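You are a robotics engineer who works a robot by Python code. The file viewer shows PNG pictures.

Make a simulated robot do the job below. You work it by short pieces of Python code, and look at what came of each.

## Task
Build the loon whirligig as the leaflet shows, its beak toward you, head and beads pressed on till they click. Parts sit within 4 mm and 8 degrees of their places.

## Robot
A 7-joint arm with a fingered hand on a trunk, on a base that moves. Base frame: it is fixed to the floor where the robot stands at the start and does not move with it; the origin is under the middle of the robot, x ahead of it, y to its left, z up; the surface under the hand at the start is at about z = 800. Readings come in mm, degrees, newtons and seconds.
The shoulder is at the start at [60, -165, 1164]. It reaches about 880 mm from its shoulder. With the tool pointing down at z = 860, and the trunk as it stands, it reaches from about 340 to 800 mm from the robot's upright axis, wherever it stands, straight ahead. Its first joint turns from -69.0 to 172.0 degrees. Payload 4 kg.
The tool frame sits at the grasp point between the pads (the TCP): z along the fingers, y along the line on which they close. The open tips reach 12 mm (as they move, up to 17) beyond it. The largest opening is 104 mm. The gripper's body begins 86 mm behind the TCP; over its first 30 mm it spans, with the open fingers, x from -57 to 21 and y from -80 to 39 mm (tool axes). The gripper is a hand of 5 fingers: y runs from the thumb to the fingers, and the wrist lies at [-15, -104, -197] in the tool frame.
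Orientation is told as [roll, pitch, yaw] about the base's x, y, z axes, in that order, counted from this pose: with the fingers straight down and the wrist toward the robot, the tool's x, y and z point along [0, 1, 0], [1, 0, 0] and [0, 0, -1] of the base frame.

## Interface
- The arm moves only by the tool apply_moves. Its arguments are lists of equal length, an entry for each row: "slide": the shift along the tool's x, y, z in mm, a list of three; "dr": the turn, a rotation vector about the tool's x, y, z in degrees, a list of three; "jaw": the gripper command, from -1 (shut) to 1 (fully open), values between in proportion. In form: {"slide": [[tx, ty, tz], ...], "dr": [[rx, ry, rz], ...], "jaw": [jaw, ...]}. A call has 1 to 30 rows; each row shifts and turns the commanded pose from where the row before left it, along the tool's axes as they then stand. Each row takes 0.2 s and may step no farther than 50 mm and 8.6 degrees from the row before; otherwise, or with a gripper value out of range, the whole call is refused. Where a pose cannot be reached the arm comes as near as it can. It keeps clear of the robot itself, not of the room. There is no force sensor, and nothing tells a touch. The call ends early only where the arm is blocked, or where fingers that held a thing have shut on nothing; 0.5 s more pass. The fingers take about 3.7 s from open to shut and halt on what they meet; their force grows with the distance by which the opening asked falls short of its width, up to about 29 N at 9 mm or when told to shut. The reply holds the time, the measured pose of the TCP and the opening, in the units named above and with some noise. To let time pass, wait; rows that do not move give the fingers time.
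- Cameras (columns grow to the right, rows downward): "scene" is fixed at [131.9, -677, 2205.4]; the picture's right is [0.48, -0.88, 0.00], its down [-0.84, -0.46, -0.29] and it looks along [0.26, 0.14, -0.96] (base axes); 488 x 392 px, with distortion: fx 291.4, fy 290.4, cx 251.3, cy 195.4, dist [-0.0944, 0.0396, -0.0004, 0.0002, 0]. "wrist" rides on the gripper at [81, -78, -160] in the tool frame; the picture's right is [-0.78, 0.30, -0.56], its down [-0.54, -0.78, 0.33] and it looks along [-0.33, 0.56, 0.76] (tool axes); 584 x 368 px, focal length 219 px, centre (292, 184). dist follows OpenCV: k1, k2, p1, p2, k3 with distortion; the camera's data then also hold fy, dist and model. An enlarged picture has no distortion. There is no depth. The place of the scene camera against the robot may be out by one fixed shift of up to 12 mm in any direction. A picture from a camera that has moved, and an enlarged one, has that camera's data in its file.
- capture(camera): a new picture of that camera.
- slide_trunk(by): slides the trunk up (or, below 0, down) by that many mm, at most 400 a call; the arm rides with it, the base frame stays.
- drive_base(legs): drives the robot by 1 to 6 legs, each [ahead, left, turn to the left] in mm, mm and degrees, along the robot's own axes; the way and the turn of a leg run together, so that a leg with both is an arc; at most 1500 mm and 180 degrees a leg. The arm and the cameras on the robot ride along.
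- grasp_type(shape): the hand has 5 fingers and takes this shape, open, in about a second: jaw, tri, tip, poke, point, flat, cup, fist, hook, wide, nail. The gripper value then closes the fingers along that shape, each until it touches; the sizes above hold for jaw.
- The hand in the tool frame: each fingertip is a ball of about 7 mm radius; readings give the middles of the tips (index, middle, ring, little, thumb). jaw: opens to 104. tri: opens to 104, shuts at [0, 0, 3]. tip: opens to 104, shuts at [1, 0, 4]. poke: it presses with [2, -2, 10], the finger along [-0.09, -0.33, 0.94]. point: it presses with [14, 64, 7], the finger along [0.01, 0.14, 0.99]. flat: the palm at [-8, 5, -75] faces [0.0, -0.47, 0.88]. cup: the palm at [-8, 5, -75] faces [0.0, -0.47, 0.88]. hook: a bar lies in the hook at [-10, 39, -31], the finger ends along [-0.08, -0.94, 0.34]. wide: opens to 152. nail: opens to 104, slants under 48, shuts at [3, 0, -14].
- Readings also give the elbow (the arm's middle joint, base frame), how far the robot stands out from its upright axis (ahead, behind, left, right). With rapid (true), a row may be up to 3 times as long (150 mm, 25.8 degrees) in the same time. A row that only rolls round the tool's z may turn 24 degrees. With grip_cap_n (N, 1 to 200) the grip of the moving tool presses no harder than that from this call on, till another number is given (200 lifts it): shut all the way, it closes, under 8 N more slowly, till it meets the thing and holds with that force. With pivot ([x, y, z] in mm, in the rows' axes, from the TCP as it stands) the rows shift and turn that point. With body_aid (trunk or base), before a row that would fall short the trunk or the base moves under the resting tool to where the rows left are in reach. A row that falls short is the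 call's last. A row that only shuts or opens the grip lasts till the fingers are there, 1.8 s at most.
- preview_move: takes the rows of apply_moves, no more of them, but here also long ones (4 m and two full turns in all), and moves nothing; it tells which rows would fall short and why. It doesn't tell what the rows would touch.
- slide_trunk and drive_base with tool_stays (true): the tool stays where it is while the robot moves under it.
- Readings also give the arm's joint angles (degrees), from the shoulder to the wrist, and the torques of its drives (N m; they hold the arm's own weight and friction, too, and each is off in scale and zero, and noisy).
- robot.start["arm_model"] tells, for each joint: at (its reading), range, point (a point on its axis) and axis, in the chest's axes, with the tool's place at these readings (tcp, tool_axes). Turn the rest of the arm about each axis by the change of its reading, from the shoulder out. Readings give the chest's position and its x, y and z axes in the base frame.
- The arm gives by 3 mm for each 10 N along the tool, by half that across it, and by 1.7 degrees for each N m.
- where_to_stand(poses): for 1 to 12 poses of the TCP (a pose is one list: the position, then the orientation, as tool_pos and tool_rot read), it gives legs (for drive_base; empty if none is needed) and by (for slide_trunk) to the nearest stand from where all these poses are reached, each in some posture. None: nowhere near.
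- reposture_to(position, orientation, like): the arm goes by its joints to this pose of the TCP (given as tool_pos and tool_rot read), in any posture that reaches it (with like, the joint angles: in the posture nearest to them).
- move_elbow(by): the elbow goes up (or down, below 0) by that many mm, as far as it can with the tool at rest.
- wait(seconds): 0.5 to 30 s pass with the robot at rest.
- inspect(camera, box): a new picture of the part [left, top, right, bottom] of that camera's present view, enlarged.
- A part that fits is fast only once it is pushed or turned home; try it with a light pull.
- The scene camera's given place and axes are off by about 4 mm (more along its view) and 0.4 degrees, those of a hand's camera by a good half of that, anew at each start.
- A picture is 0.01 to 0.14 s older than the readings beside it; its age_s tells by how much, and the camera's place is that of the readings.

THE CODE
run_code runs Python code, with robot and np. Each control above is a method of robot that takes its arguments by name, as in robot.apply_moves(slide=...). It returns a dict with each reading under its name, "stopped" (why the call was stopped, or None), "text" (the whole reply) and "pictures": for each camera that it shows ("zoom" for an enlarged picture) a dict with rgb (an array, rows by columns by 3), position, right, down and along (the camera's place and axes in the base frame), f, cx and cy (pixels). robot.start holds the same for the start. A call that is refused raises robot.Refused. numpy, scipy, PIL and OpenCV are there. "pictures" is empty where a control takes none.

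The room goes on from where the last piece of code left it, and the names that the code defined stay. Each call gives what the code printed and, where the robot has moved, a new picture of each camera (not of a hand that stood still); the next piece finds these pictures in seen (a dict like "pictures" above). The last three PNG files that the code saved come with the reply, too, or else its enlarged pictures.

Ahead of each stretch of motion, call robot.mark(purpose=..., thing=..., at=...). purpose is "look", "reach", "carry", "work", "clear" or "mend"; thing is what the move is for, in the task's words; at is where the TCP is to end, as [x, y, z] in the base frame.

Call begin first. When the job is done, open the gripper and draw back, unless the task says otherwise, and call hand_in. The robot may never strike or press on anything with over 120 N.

Request:
begin()

```text
The code runs in /workdir/runs/start0.
time_s: 0.0
tool_pos: [388.5, -192.8, 1259.2]
tool_rot: [0.1, 0.0, -0.2]
grip_width: 103.6
shape: jaw
fingertips: [[6.7, 57.8, 2.9], [-11.7, 58.3, 4.4], [-27.9, 59.2, 0.2], [-42.5, 57.1, -18.5], [0.7, -59.6, 2.1]]
joint angles: [1.5, 126.5, 42.0, 119.2, -64.1, 76.7, -130.4]
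joint torques: [5.22, 8.3, 4.52, -4.79, -0.49, -0.56, -0.03]
elbow: [69.0, -431.4, 1377.3]
trunk travel left (down, up): [-659.0, 251.0]
robot x, y, heading: [3.5, 3.1, 0.1]
stands out: [464.0, 240.0, 240.0, 514.0]
chest position: [1.9, -4.0, 1164.7]
chest axes: [[1.0, 0.0, -0.001], [0.0, 1.0, 0.003], [0.001, -0.003, 1.0]]
at 0 s; pictures: scene, wrist
```

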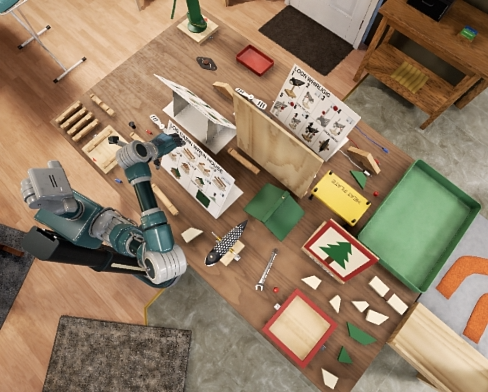

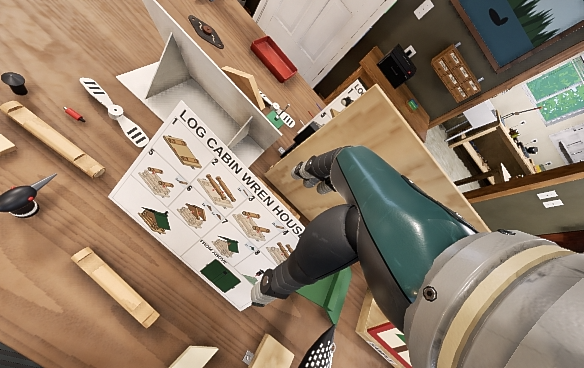

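```python
from PIL import Image
import cv2
print(robot.start.keys())
print(robot.start['arm_model'])
for k,v in robot.start['pictures'].items():
    print(k,{a:b for a,b in v.items() if a!='rgb'})
def insp(cam,box,name=None):
    r=robot.inspect(camera=cam,box=box)
    p=r['pictures']['zoom']
    if name: Image.fromarray(p['rgb']).save(name)
    return p
z1=insp('scene',[265,60,365,165],'z1.png')
print(z1['rgb'].shape,{a:b for a,b in z1.items() if a!='rgb'})
z2=insp('scene',[170,195,290,305],'z2.png')
z3=insp('scene',[50,80,190,220],'z3.png')
```

```text
dict_keys(['stopped', 'text', 'time_s', 'tool_pos', 'tool_rot', 'grip_width', 'shape', 'fingertips', 'joint angles', 'joint torques', 'elbow', 'trunk travel left (down, up)', 'robot x, y, heading', 'stands out', 'chest position', 'chest axes', 'pictures', 'arm_model'])
{'at': [1.53, 126.55, 42.02, 119.21, -64.1, 76.71, -130.44], 'range': [[-66.0, 170.0], [-23.0, 147.0], [-147.0, 147.0], [2.0, 144.0], [-164.0, 164.0], [-115.0, 115.0], [-172.0, 172.0]], 'point': [[58.8, -91.5, 0.2], [58.8, -161.5, 0.5], [57.1, -243.3, 61.4], [67.8, -426.0, 214.8], [140.5, -360.3, 250.6], [280.4, -199.2, 292.9], [313.6, -199.4, 249.0]], 'axis': [[0.0, -1.0, 0.003], [-0.9996, -0.0001, -0.0276], [-0.0165, -0.8016, 0.5976], [-0.6857, 0.4441, 0.5767], [0.6432, 0.7406, 0.1945], [-0.606, 0.6477, -0.4619], [0.6033, -0.0042, -0.7975]], 'slides': [False, False, False, False, False, False, False], 'tcp': [385.3, -185.1, 95.8], 'tool_axes': [[0.0014, 1.0, -0.0042], [1.0, -0.0014, 0.0019], [0.0019, -0.0042, -1.0]]}
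scene {'position': array([ 131.9, -677. , 2205.4]), 'right': array([ 0.4799, -0.8773,  0.    ]), 'down': array([-0.8388, -0.4589, -0.2931]), 'along': array([ 0.2571,  0.1407, -0.9561]), 'f': 291.4, 'cx': 251.3, 'cy': 195.4, 'fy': 290.4, 'dist': array([-0.0944,  0.0396, -0.0004,  0.0002,  0.    ]), 'model': 'radial', 'age_s': 0.084}
wrist {'position': array([ 310.4, -111.6, 1419. ]), 'right': array([ 0.2951, -0.7774,  0.5554]), 'down': array([-0.7782, -0.5328, -0.3323]), 'along': array([ 0.5543, -0.3342, -0.7623]), 'f': 219.1, 'cx': 292.0, 'cy': 184.0, 'age_s': 0.04}
(392, 488, 3) {'position': array([ 131.9, -677. , 2205.4]), 'right': array([ 0.4799, -0.8773,  0.    ]), 'down': array([-0.8388, -0.4589, -0.2931]), 'along': array([ 0.2571,  0.1407, -0.9561]), 'f': 1041.3, 'cx': 9.9, 'cy': 500.6, 'age_s': 0.084}
at 0 s; pictures: z1.png, z2.png, z3.png
```

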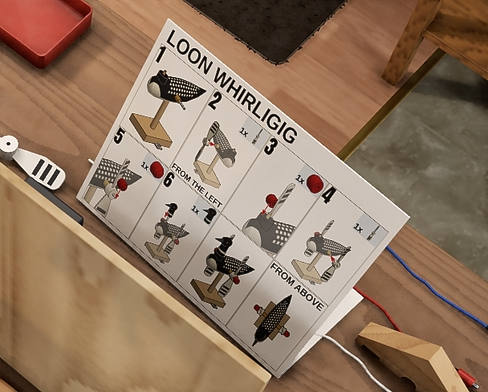

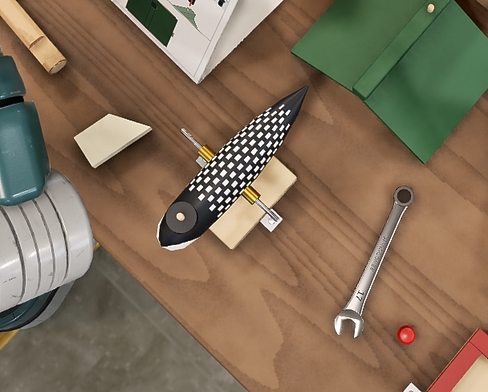

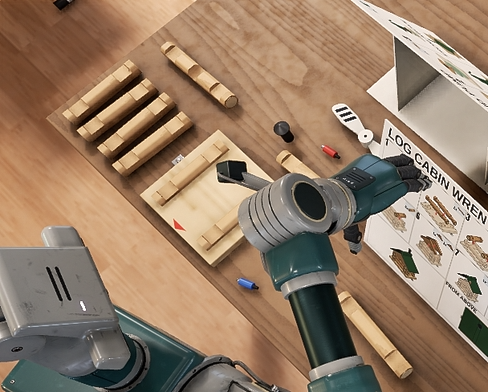

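```python
def up(p,name,s=2):
    im=Image.fromarray(p['rgb']); im=im.resize((im.width*s,im.height*s),Image.LANCZOS); im.save(name)
up(insp('scene',[280,72,330,112]),'z1.png')
up(insp('scene',[308,92,358,132]),'z2.png')
up(insp('scene',[268,98,318,138]),'z3.png')
```

```text
at 0 s; pictures: z1.png, z2.png, z3.png
```

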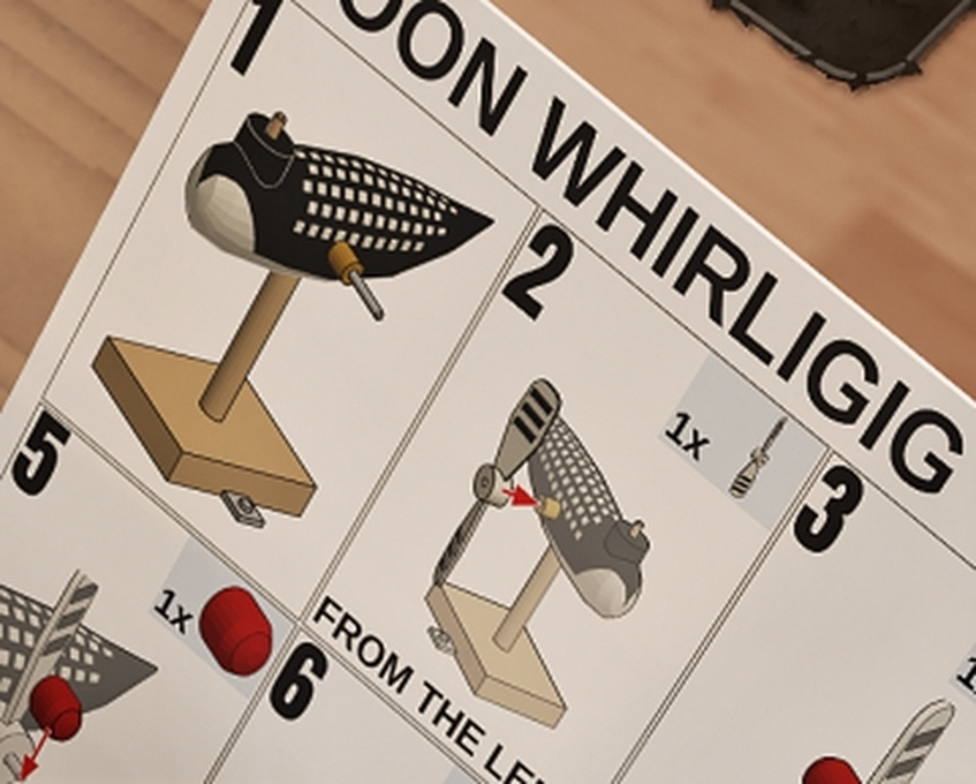

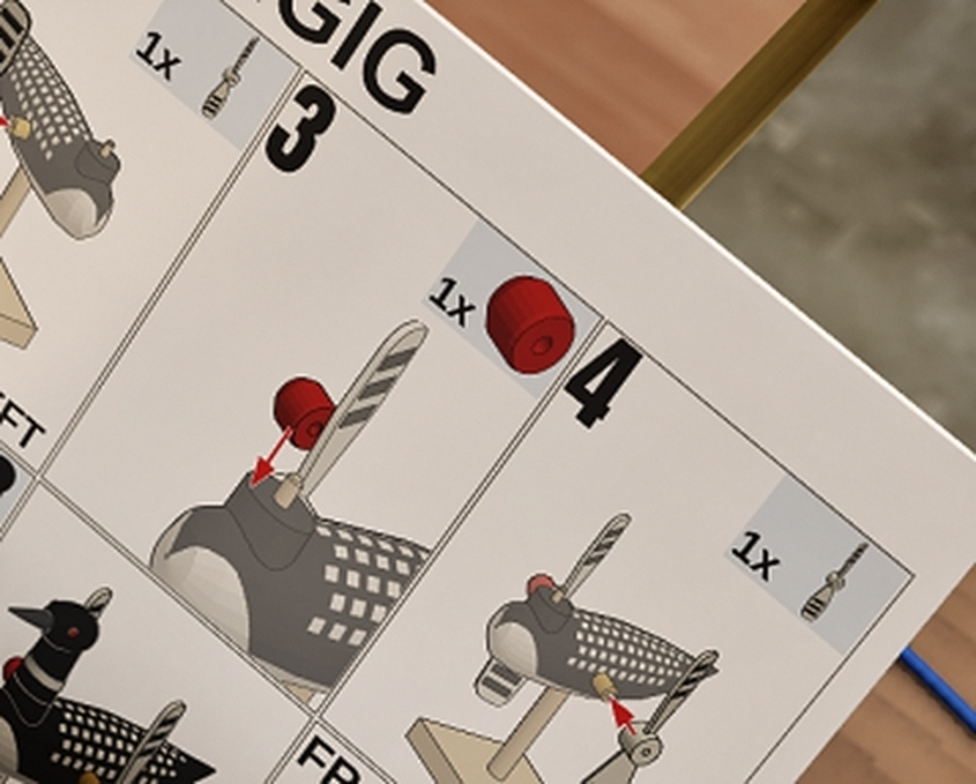

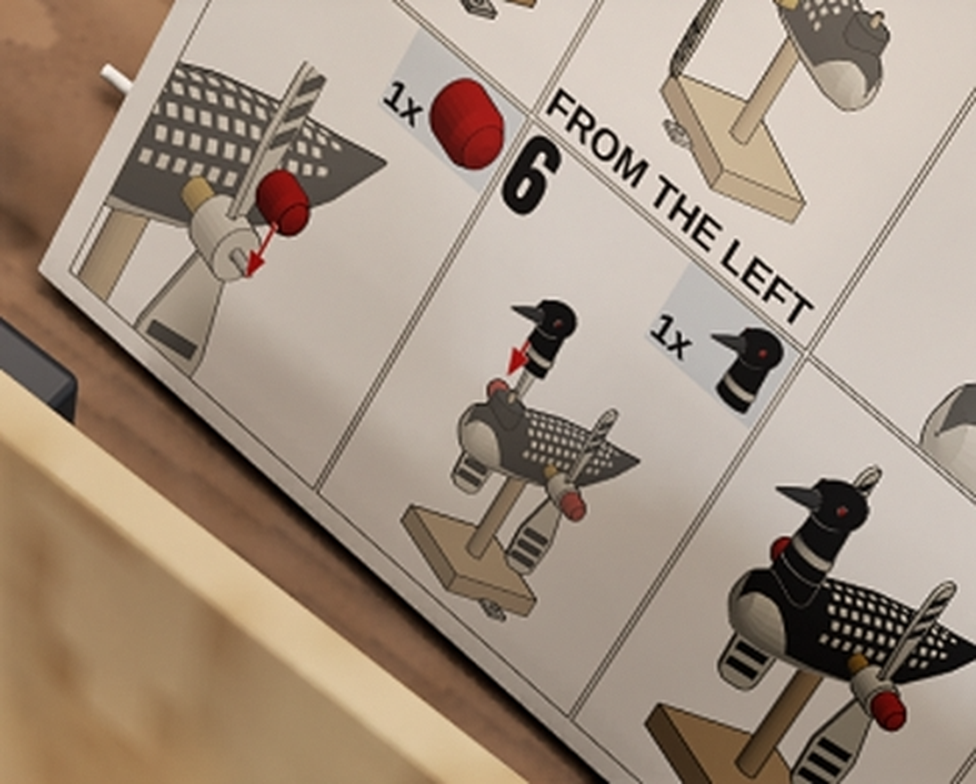

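```python
up(insp('scene',[298,118,348,158]),'z1.png')
up(insp('scene',[320,130,410,215]),'z2.png')
up(insp('scene',[185,40,285,130]),'z3.png')
```

```text
at 0 s; pictures: z1.png, z2.png, z3.png
```

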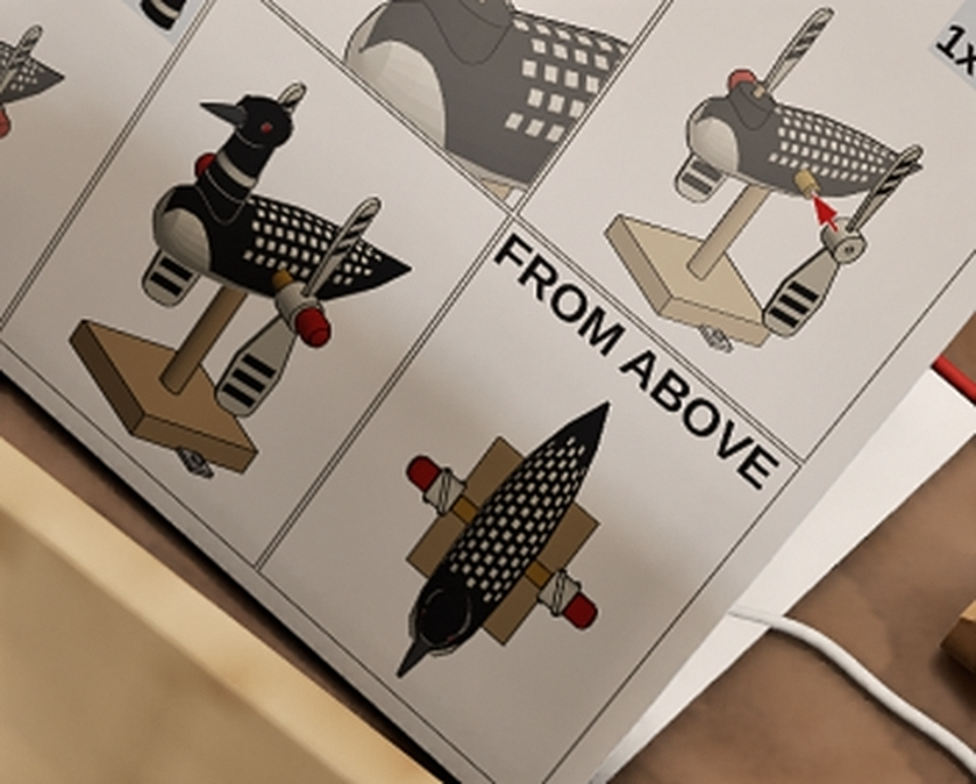

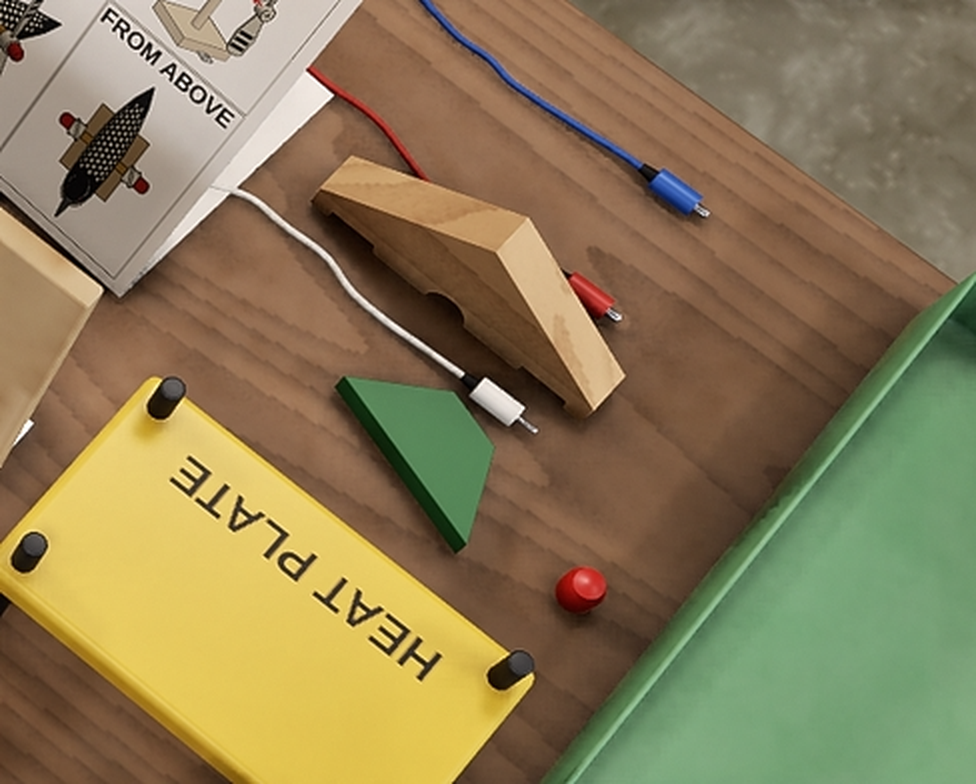

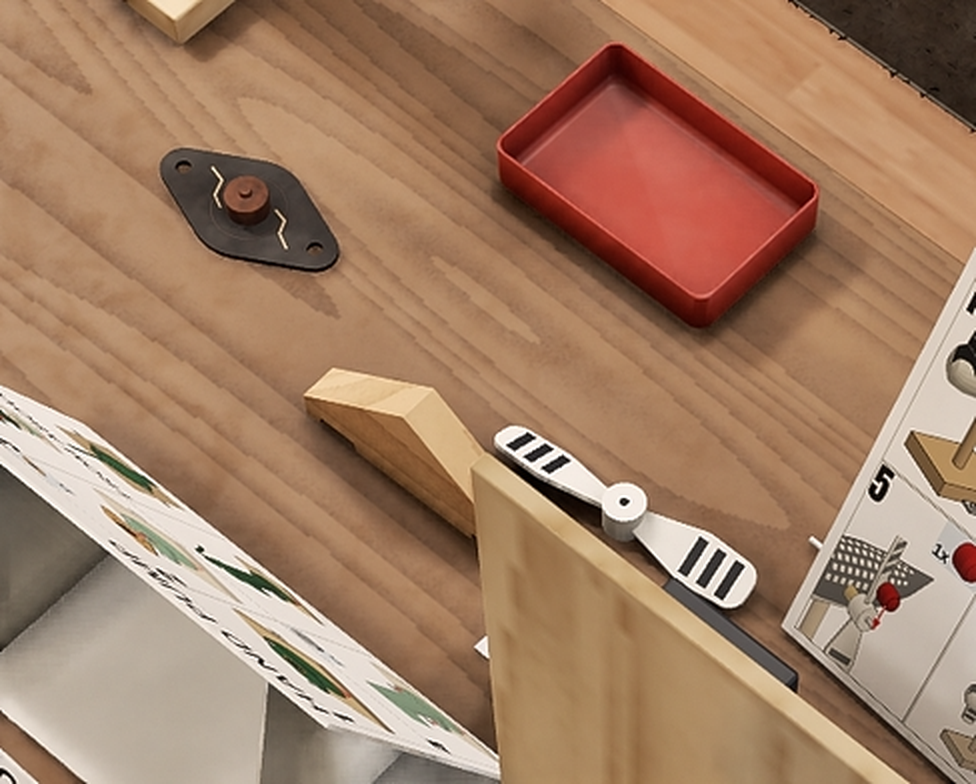

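```python
up(insp('scene',[250,250,410,392]),'z1.png')
up(insp('wrist',[0,50,180,250]),'z2.png')
up(insp('wrist',[200,40,340,150]),'z3.png')
```

```text
at 0 s; pictures: z1.png, z2.png, z3.png
```

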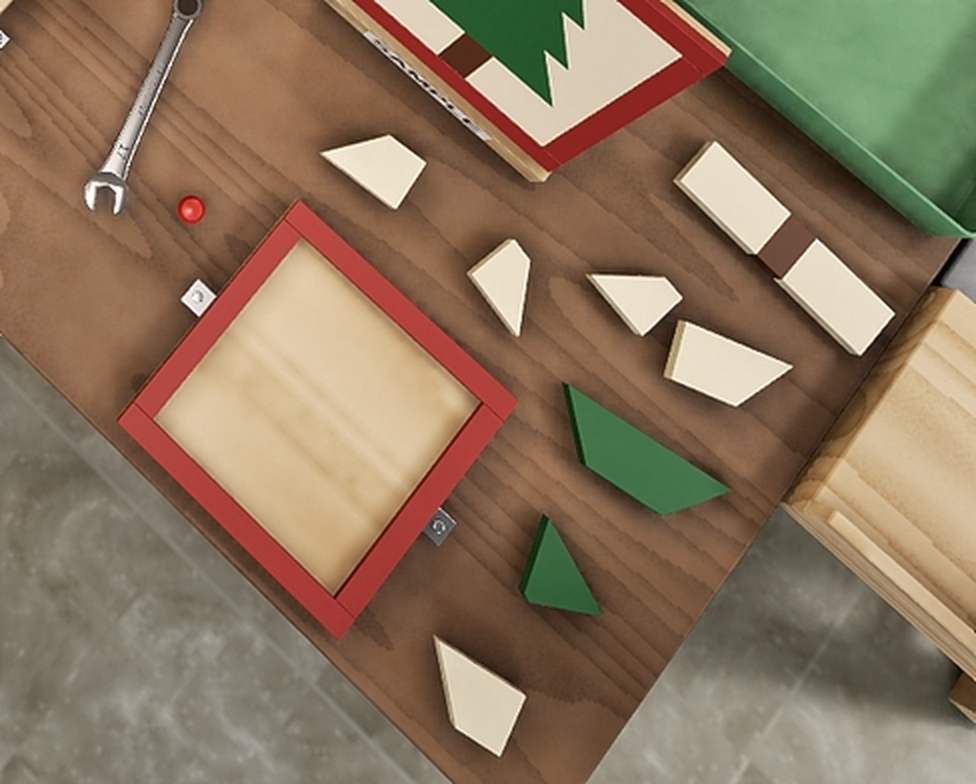

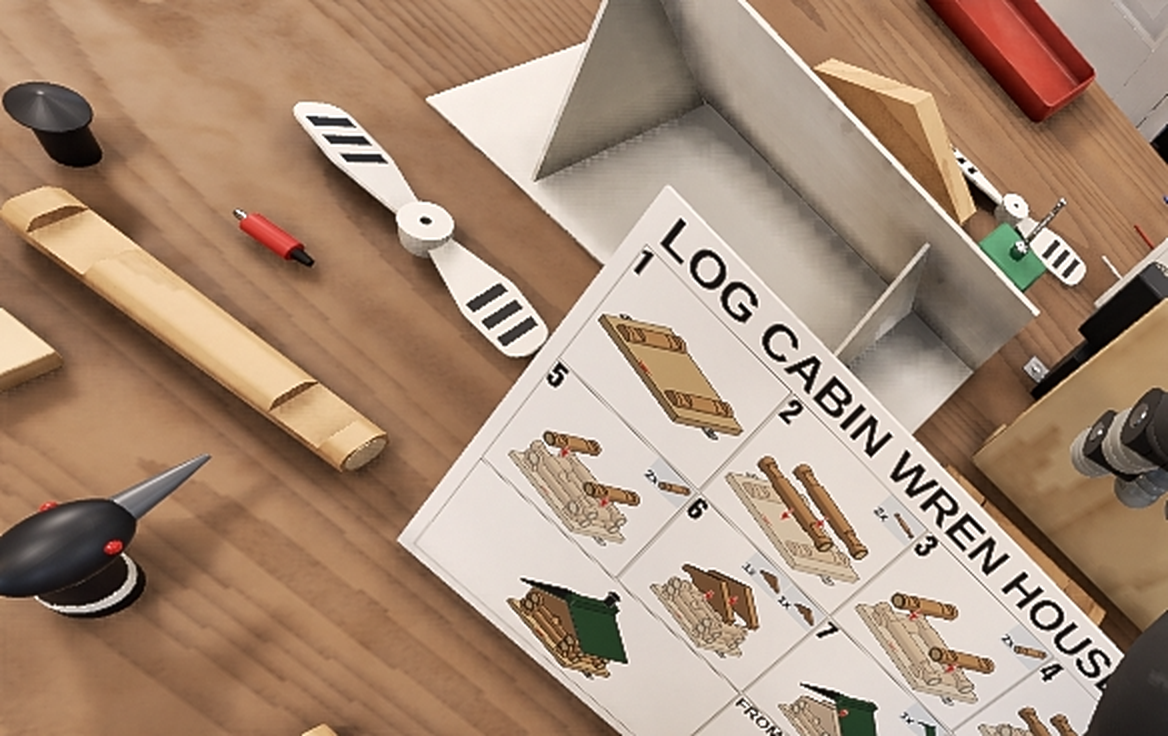

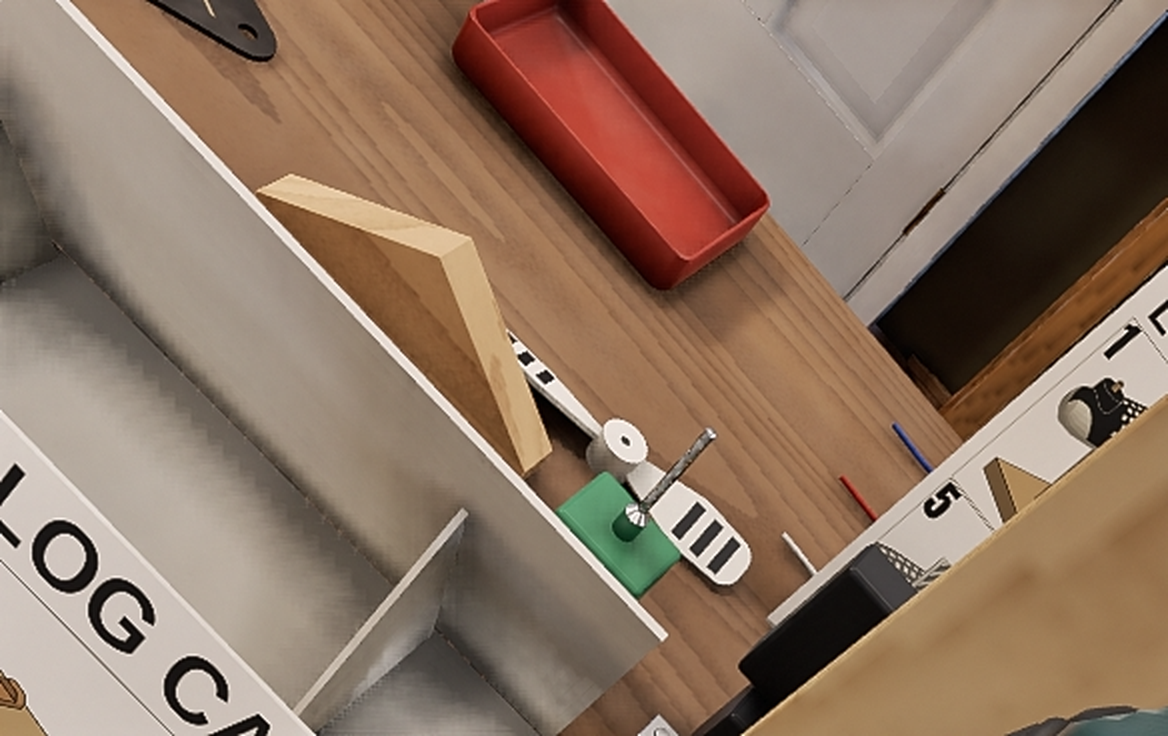

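```python
from scipy.spatial.transform import Rotation as Rot
def ray(p,u,v):
    if p.get('dist') is not None and 'fy' in p:
        K=np.array([[p['f'],0,p['cx']],[0,p['fy'],p['cy']],[0,0,1]])
        x,y=cv2.undistortPoints(np.array([[[u,v]]],float),K,np.array(p['dist']))[0,0]
    else:
        x=(u-p['cx'])/p['f'];y=(v-p['cy'])/p['f']
    d=np.array(p['right'])*x+np.array(p['down'])*y+np.array(p['along'])
    return np.array(p['position'],float),d/np.linalg.norm(d)
def onz(p,u,v,z):
    o,d=ray(p,u,v);return o+d*(z-o[2])/d[2]
def proj(p,X):
    X=np.array(X,float)-p['position']
    x=X@p['right']/(X@p['along']);y=X@p['down']/(X@p['along'])
    if p.get('dist') is not None and 'fy' in p:
        k1,k2,p1,p2,k3=p['dist'];r2=x*x+y*y;s=1+k1*r2+k2*r2*r2
        xd=x*s+2*p1*x*y+p2*(r2+2*x*x);yd=y*s+p1*(r2+2*y*y)+2*p2*x*y
        return np.stack([xd*p['f']+p['cx'],yd*p['fy']+p['cy']],-1)
    return np.stack([x*p['f']+p['cx'],y*p['f']+p['cy']],-1)
def tri(obs):
    A=np.zeros((3,3));b=np.zeros(3);R=[]
    for p,u,v in obs:
        o,d=ray(p,u,v);M=np.eye(3)-np.outer(d,d);A+=M;b+=M@o;R.append((M,o))
    X=np.linalg.solve(A,b)
    return X,[round(float(np.linalg.norm(M@(X-o))),2) for M,o in R]
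np.set_printoptions(precision=2,suppress=True)
sB=insp('scene',[230,82,272,112]);up(sB,'z1.png')
sA=insp('scene',[140,108,180,140]);up(sA,'z2.png')
wA=insp('wrist',[70,70,160,155]);up(wA,'z3.png')
for p in (sB,sA,wA): print(p['f'])
```

```text
3335.5
3405.7
948.6
at 0 s; pictures: z1.png, z2.png, z3.png
```

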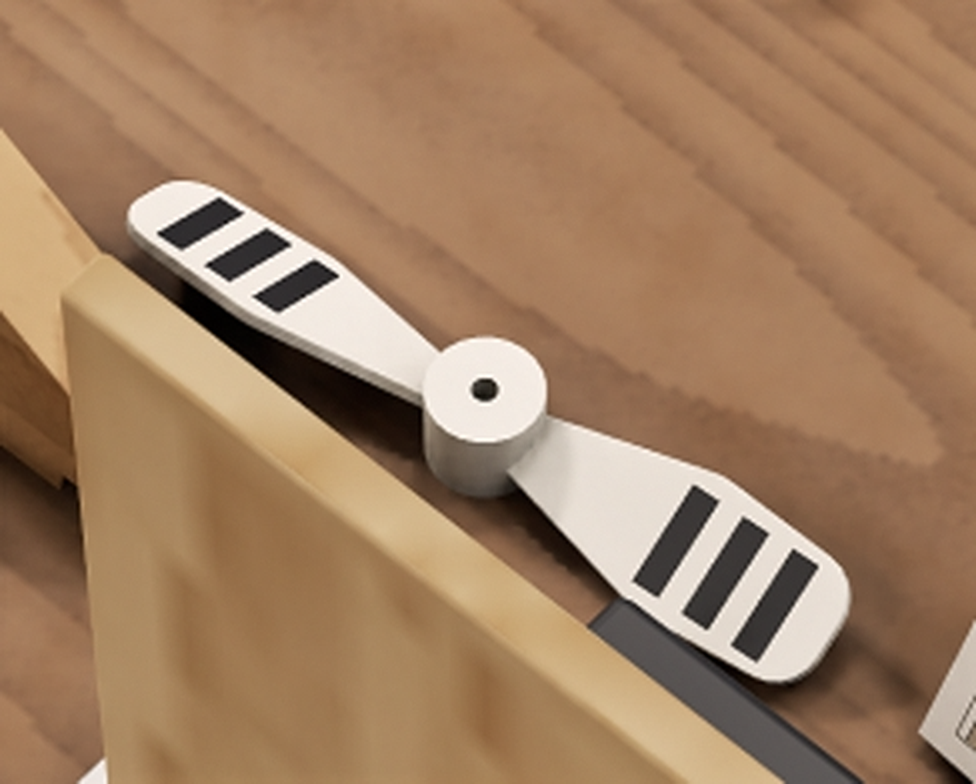

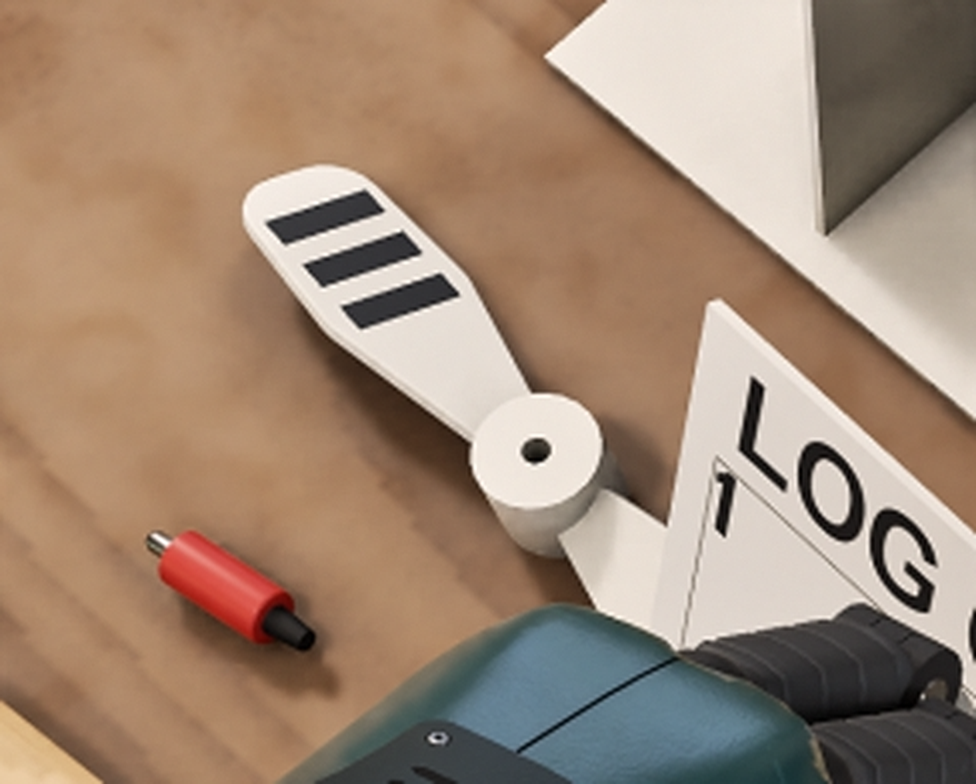

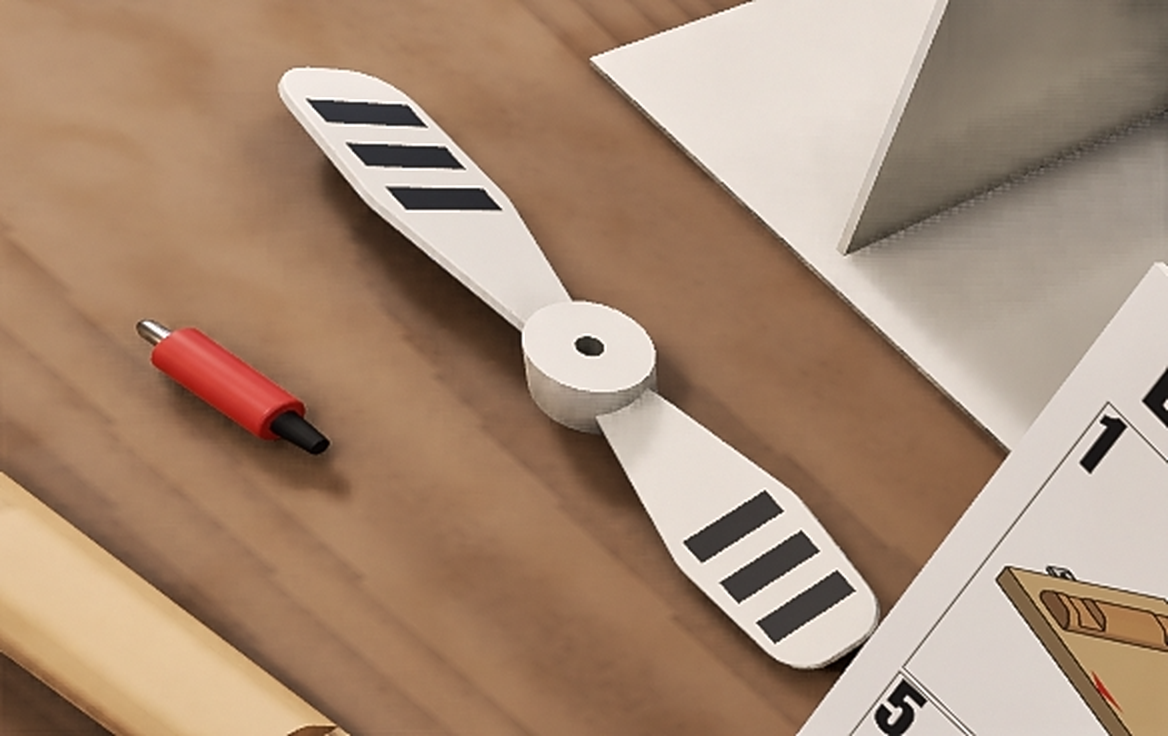

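```python
def h(u,v,s=2): return ((u+.5)/s-.5,(v+.5)/s-.5)
print('hubA',tri([(sA,*h(536,450)),(wA,*h(589,346))]))
print('corner',tri([(sA,*h(545,57)),(wA,*h(590,60))]))
print('leaf top corner',tri([(sA,*h(711,300)),(wA,*h(1159,263))]))
for a,b in [((266,222),(307,100)),((369,189),(409,103)),((359,329),(406,209)),((459,292),(501,209))]:
    print(tri([(sA,*h(*a)),(wA,*h(*b))]))
sL=insp('scene',[200,215,255,270]);up(sL,'z1.png')
wB=insp('wrist',[250,80,310,135]);up(wB,'z2.png')
sb1=insp('scene',[256,274,296,306]);up(sb1,'z3.png')
```

```text
hubA (array([611.32, 132.91, 844.11]), [3.37, 3.37])
corner (array([703.16, 198.31, 827.07]), [2.14, 2.14])
leaf top corner (array([ 572.74,  -14.97, 1073.83]), [2.57, 2.57])
(array([625.72, 212.69, 853.85]), [2.08, 2.08])
(array([650.2 , 207.57, 838.45]), [2.63, 2.63])
(array([614.55, 180.79, 851.19]), [2.72, 2.72])
(array([639.56, 176.74, 834.2 ]), [2.62, 2.62])
at 0 s; pictures: z1.png, z2.png, z3.png
```

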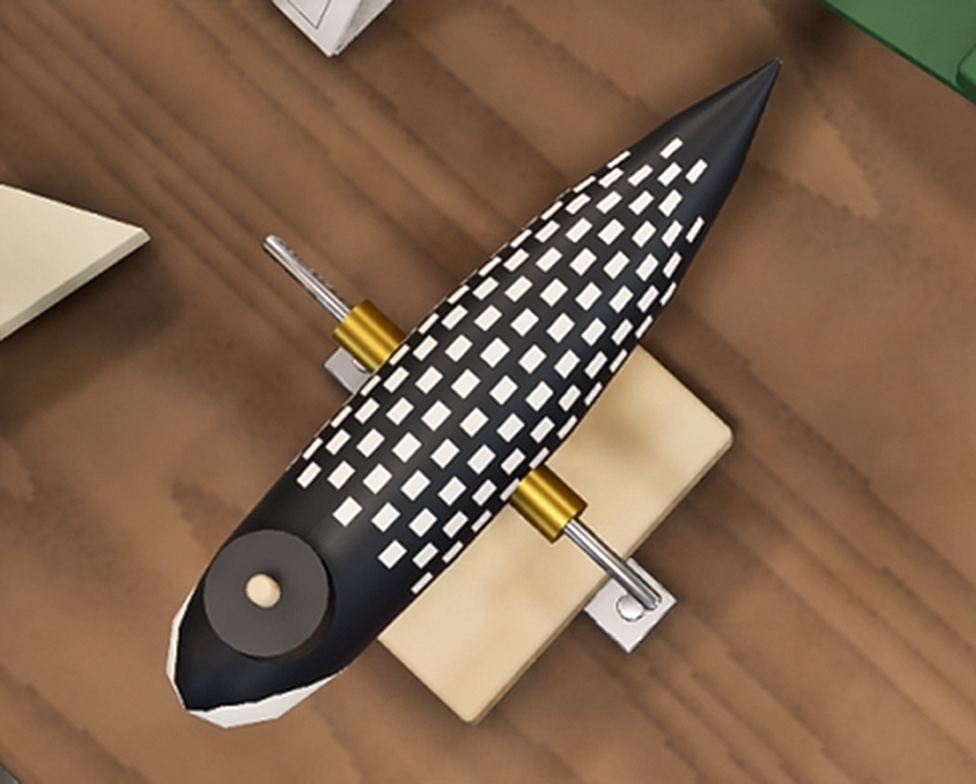

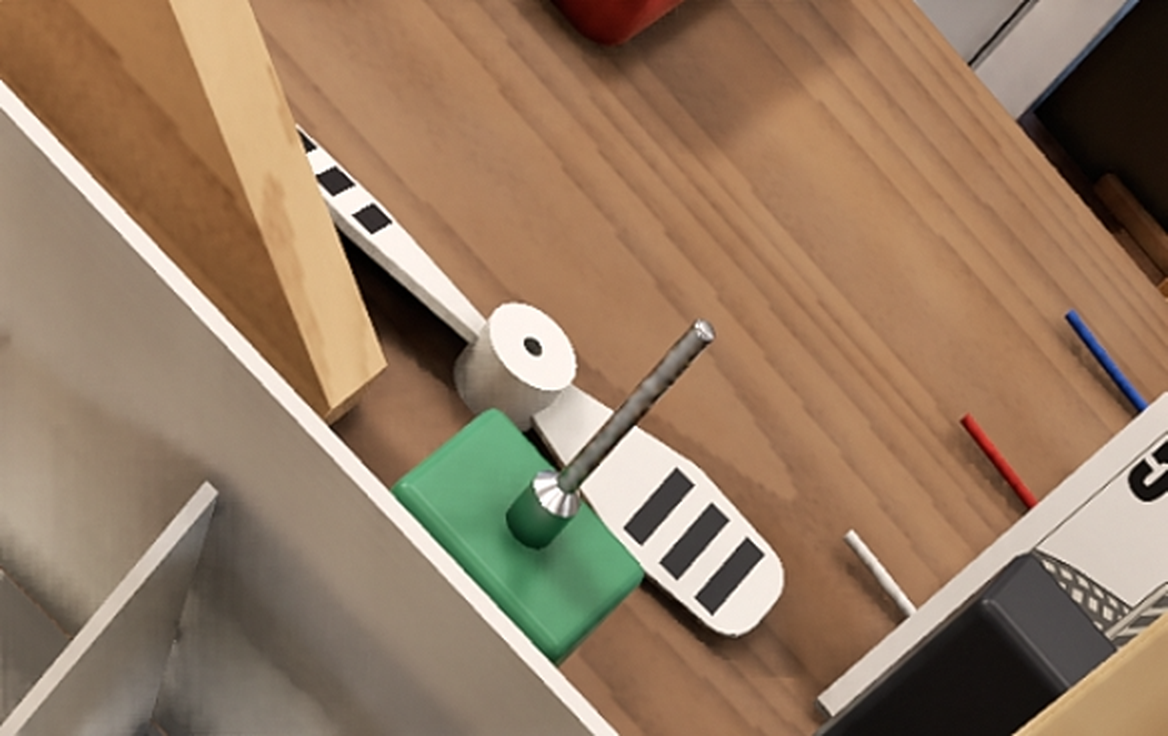

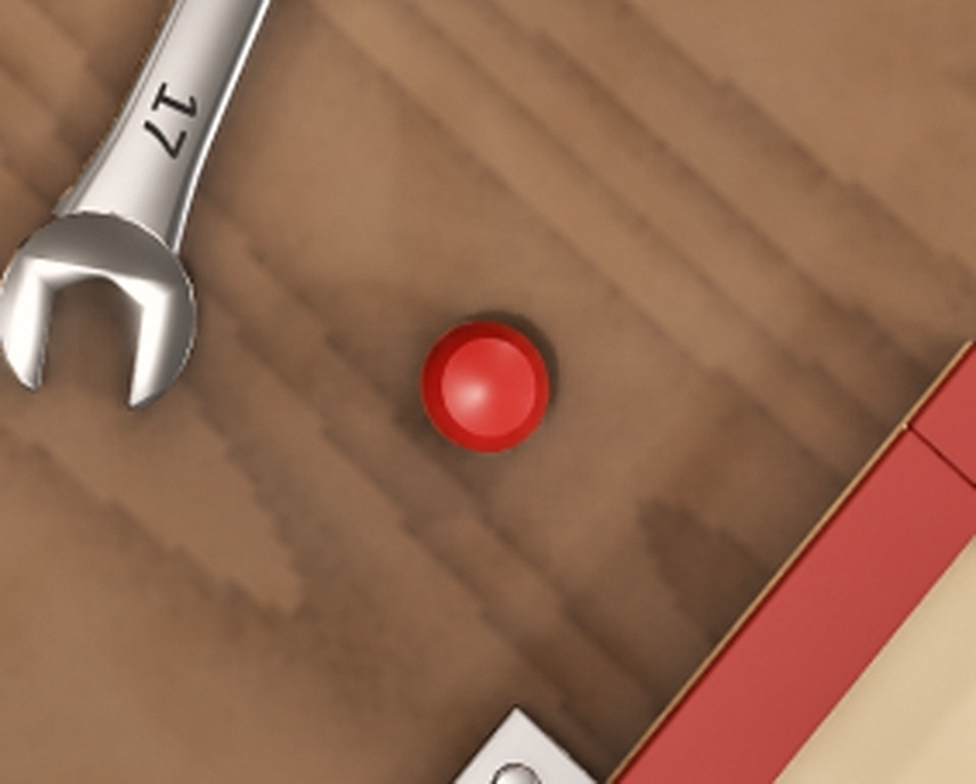

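```python
print('hubB',tri([(sB,*h(485,389)),(wB,*h(533,346))]))
for a,b in [((695,485),(676,468)),((818,565),(763,550)),((755,660),(713,615)),((634,581),(625,525))]:
    print(tri([(sB,*h(*a)),(wB,*h(*b))]))
wL=insp('wrist',[235,300,350,368]);up(wL,'z1.png')
wH=insp('wrist',[0,160,75,230]);up(wH,'z2.png')
sAll=insp('scene',[140,60,340,240]);up(sAll,'z3.png',3)
```

```text
hubB (array([1014.88, -190.02,  821.55]), [3.04, 3.04])
(array([1018.9 , -246.  ,  816.35]), [3.08, 3.08])
(array([1014.21, -282.15,  816.09]), [3.77, 3.77])
(array([ 988.96, -279.02,  806.17]), [3.02, 3.02])
(array([ 994.63, -242.41,  806.66]), [3.68, 3.68])
at 0 s; pictures: z1.png, z2.png, z3.png
```

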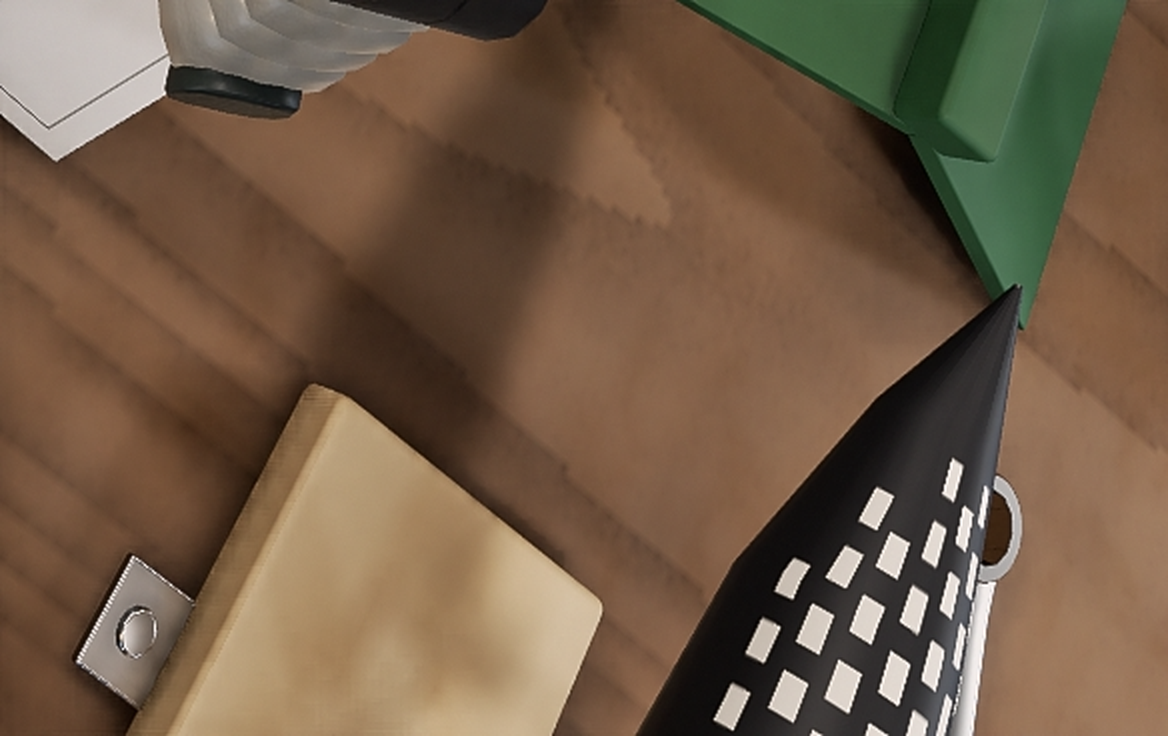

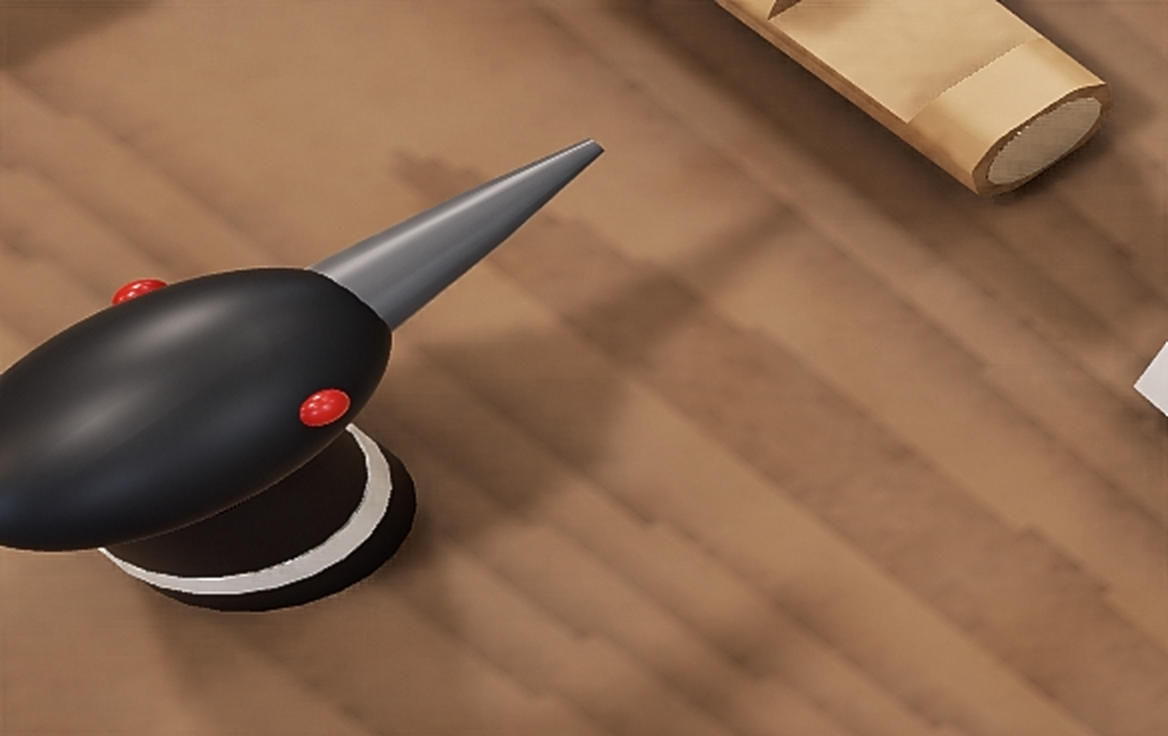

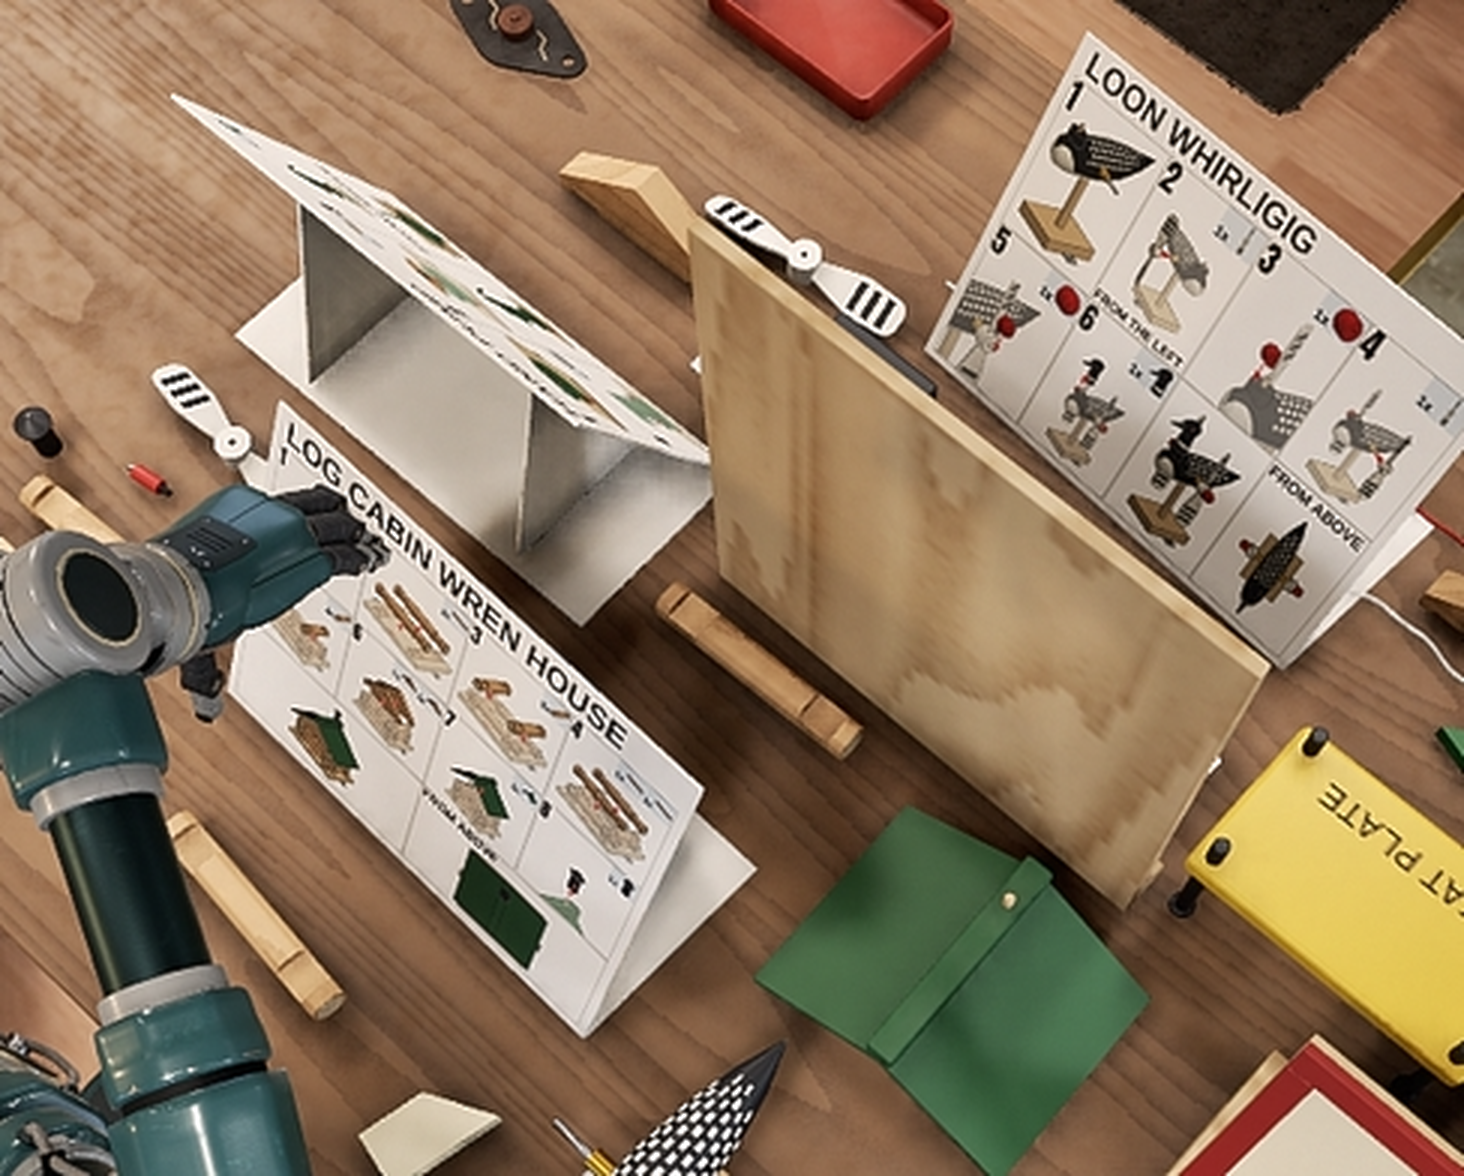

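```python
S0=robot.start['pictures']['scene'];W0=robot.start['pictures']['wrist']
print('tail',tri([(sL,*h(779,61)),(wL,*h(1019,286))]))
print('base corner',tri([(sL,*h(733,433)),(wL,*h(603,606))]))
# mosaic of enlarged scene pictures
tiles=[]
for (x0,y0) in [(x,y) for x in range(0,488-121,91) for y in range(0,392-97,73)]:
    tiles.append(insp('scene',[x0,y0,x0+122,y0+98]))
def ortho(tiles,z,xr,yr,res):
    xs=np.arange(xr[1],xr[0],-res);ys=np.arange(yr[1],yr[0],-res)
    G=np.stack(list(np.meshgrid(xs,ys,indexing='ij'))+[np.full((len(xs),len(ys)),z)],-1)
    out=np.zeros(G.shape,np.uint8);best=np.full(G.shape[:2],-1.)
    for p in tiles:
        uv=proj(p,G.reshape(-1,3)).reshape(G.shape[0],G.shape[1],2).astype(np.float32)
        H,W=p['rgb'].shape[:2]
        m=np.minimum(np.minimum(uv[...,0],W-1-uv[...,0]),np.minimum(uv[...,1],H-1-uv[...,1]))
        im=cv2.remap(p['rgb'],uv[...,0],uv[...,1],cv2.INTER_LINEAR)
        k=(m>best)&(m>=0);out[k]=im[k];best[k]=m[k]
    return out,xs,ys
def grid(out,xs,ys,step=100):
    out=out.copy();res=xs[0]-xs[1]
    for x in range(int(np.ceil(xs[-1]/step)*step),int(xs[0])+1,step):
        r=int((xs[0]-x)/res);cv2.line(out,(0,r),(out.shape[1],r),(0,255,255),1);cv2.putText(out,str(x),(2,r-2),0,.45,(255,255,0),1)
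    for y in range(int(np.ceil(ys[-1]/step)*step),int(ys[0])+1,step):
        c=int((ys[0]-y)/res);cv2.line(out,(c,0),(c,out.shape[0]),(0,255,255),1);cv2.putText(out,str(y),(c+2,14),0,.45,(255,255,0),1)
    return out
o,xs,ys=ortho(tiles,800,(100,1500),(-1400,800),1.5)
Image.fromarray(grid(o,xs,ys)).save('z1.png')
o,xs,ys=ortho(tiles,0,(-1200,2800),(-2600,2400),4)
Image.fromarray(grid(o,xs,ys,500)).save('z2.png')
up(insp('wrist',[130,0,500,250]),'z3.png')
```

```text
tail (array([ 365.65, -535.53,  975.01]), [4.62, 4.62])
base corner (array([ 275.82, -565.63,  809.48]), [4.42, 4.42])
at 0 s; pictures: z1.png, z2.png, z3.png
```

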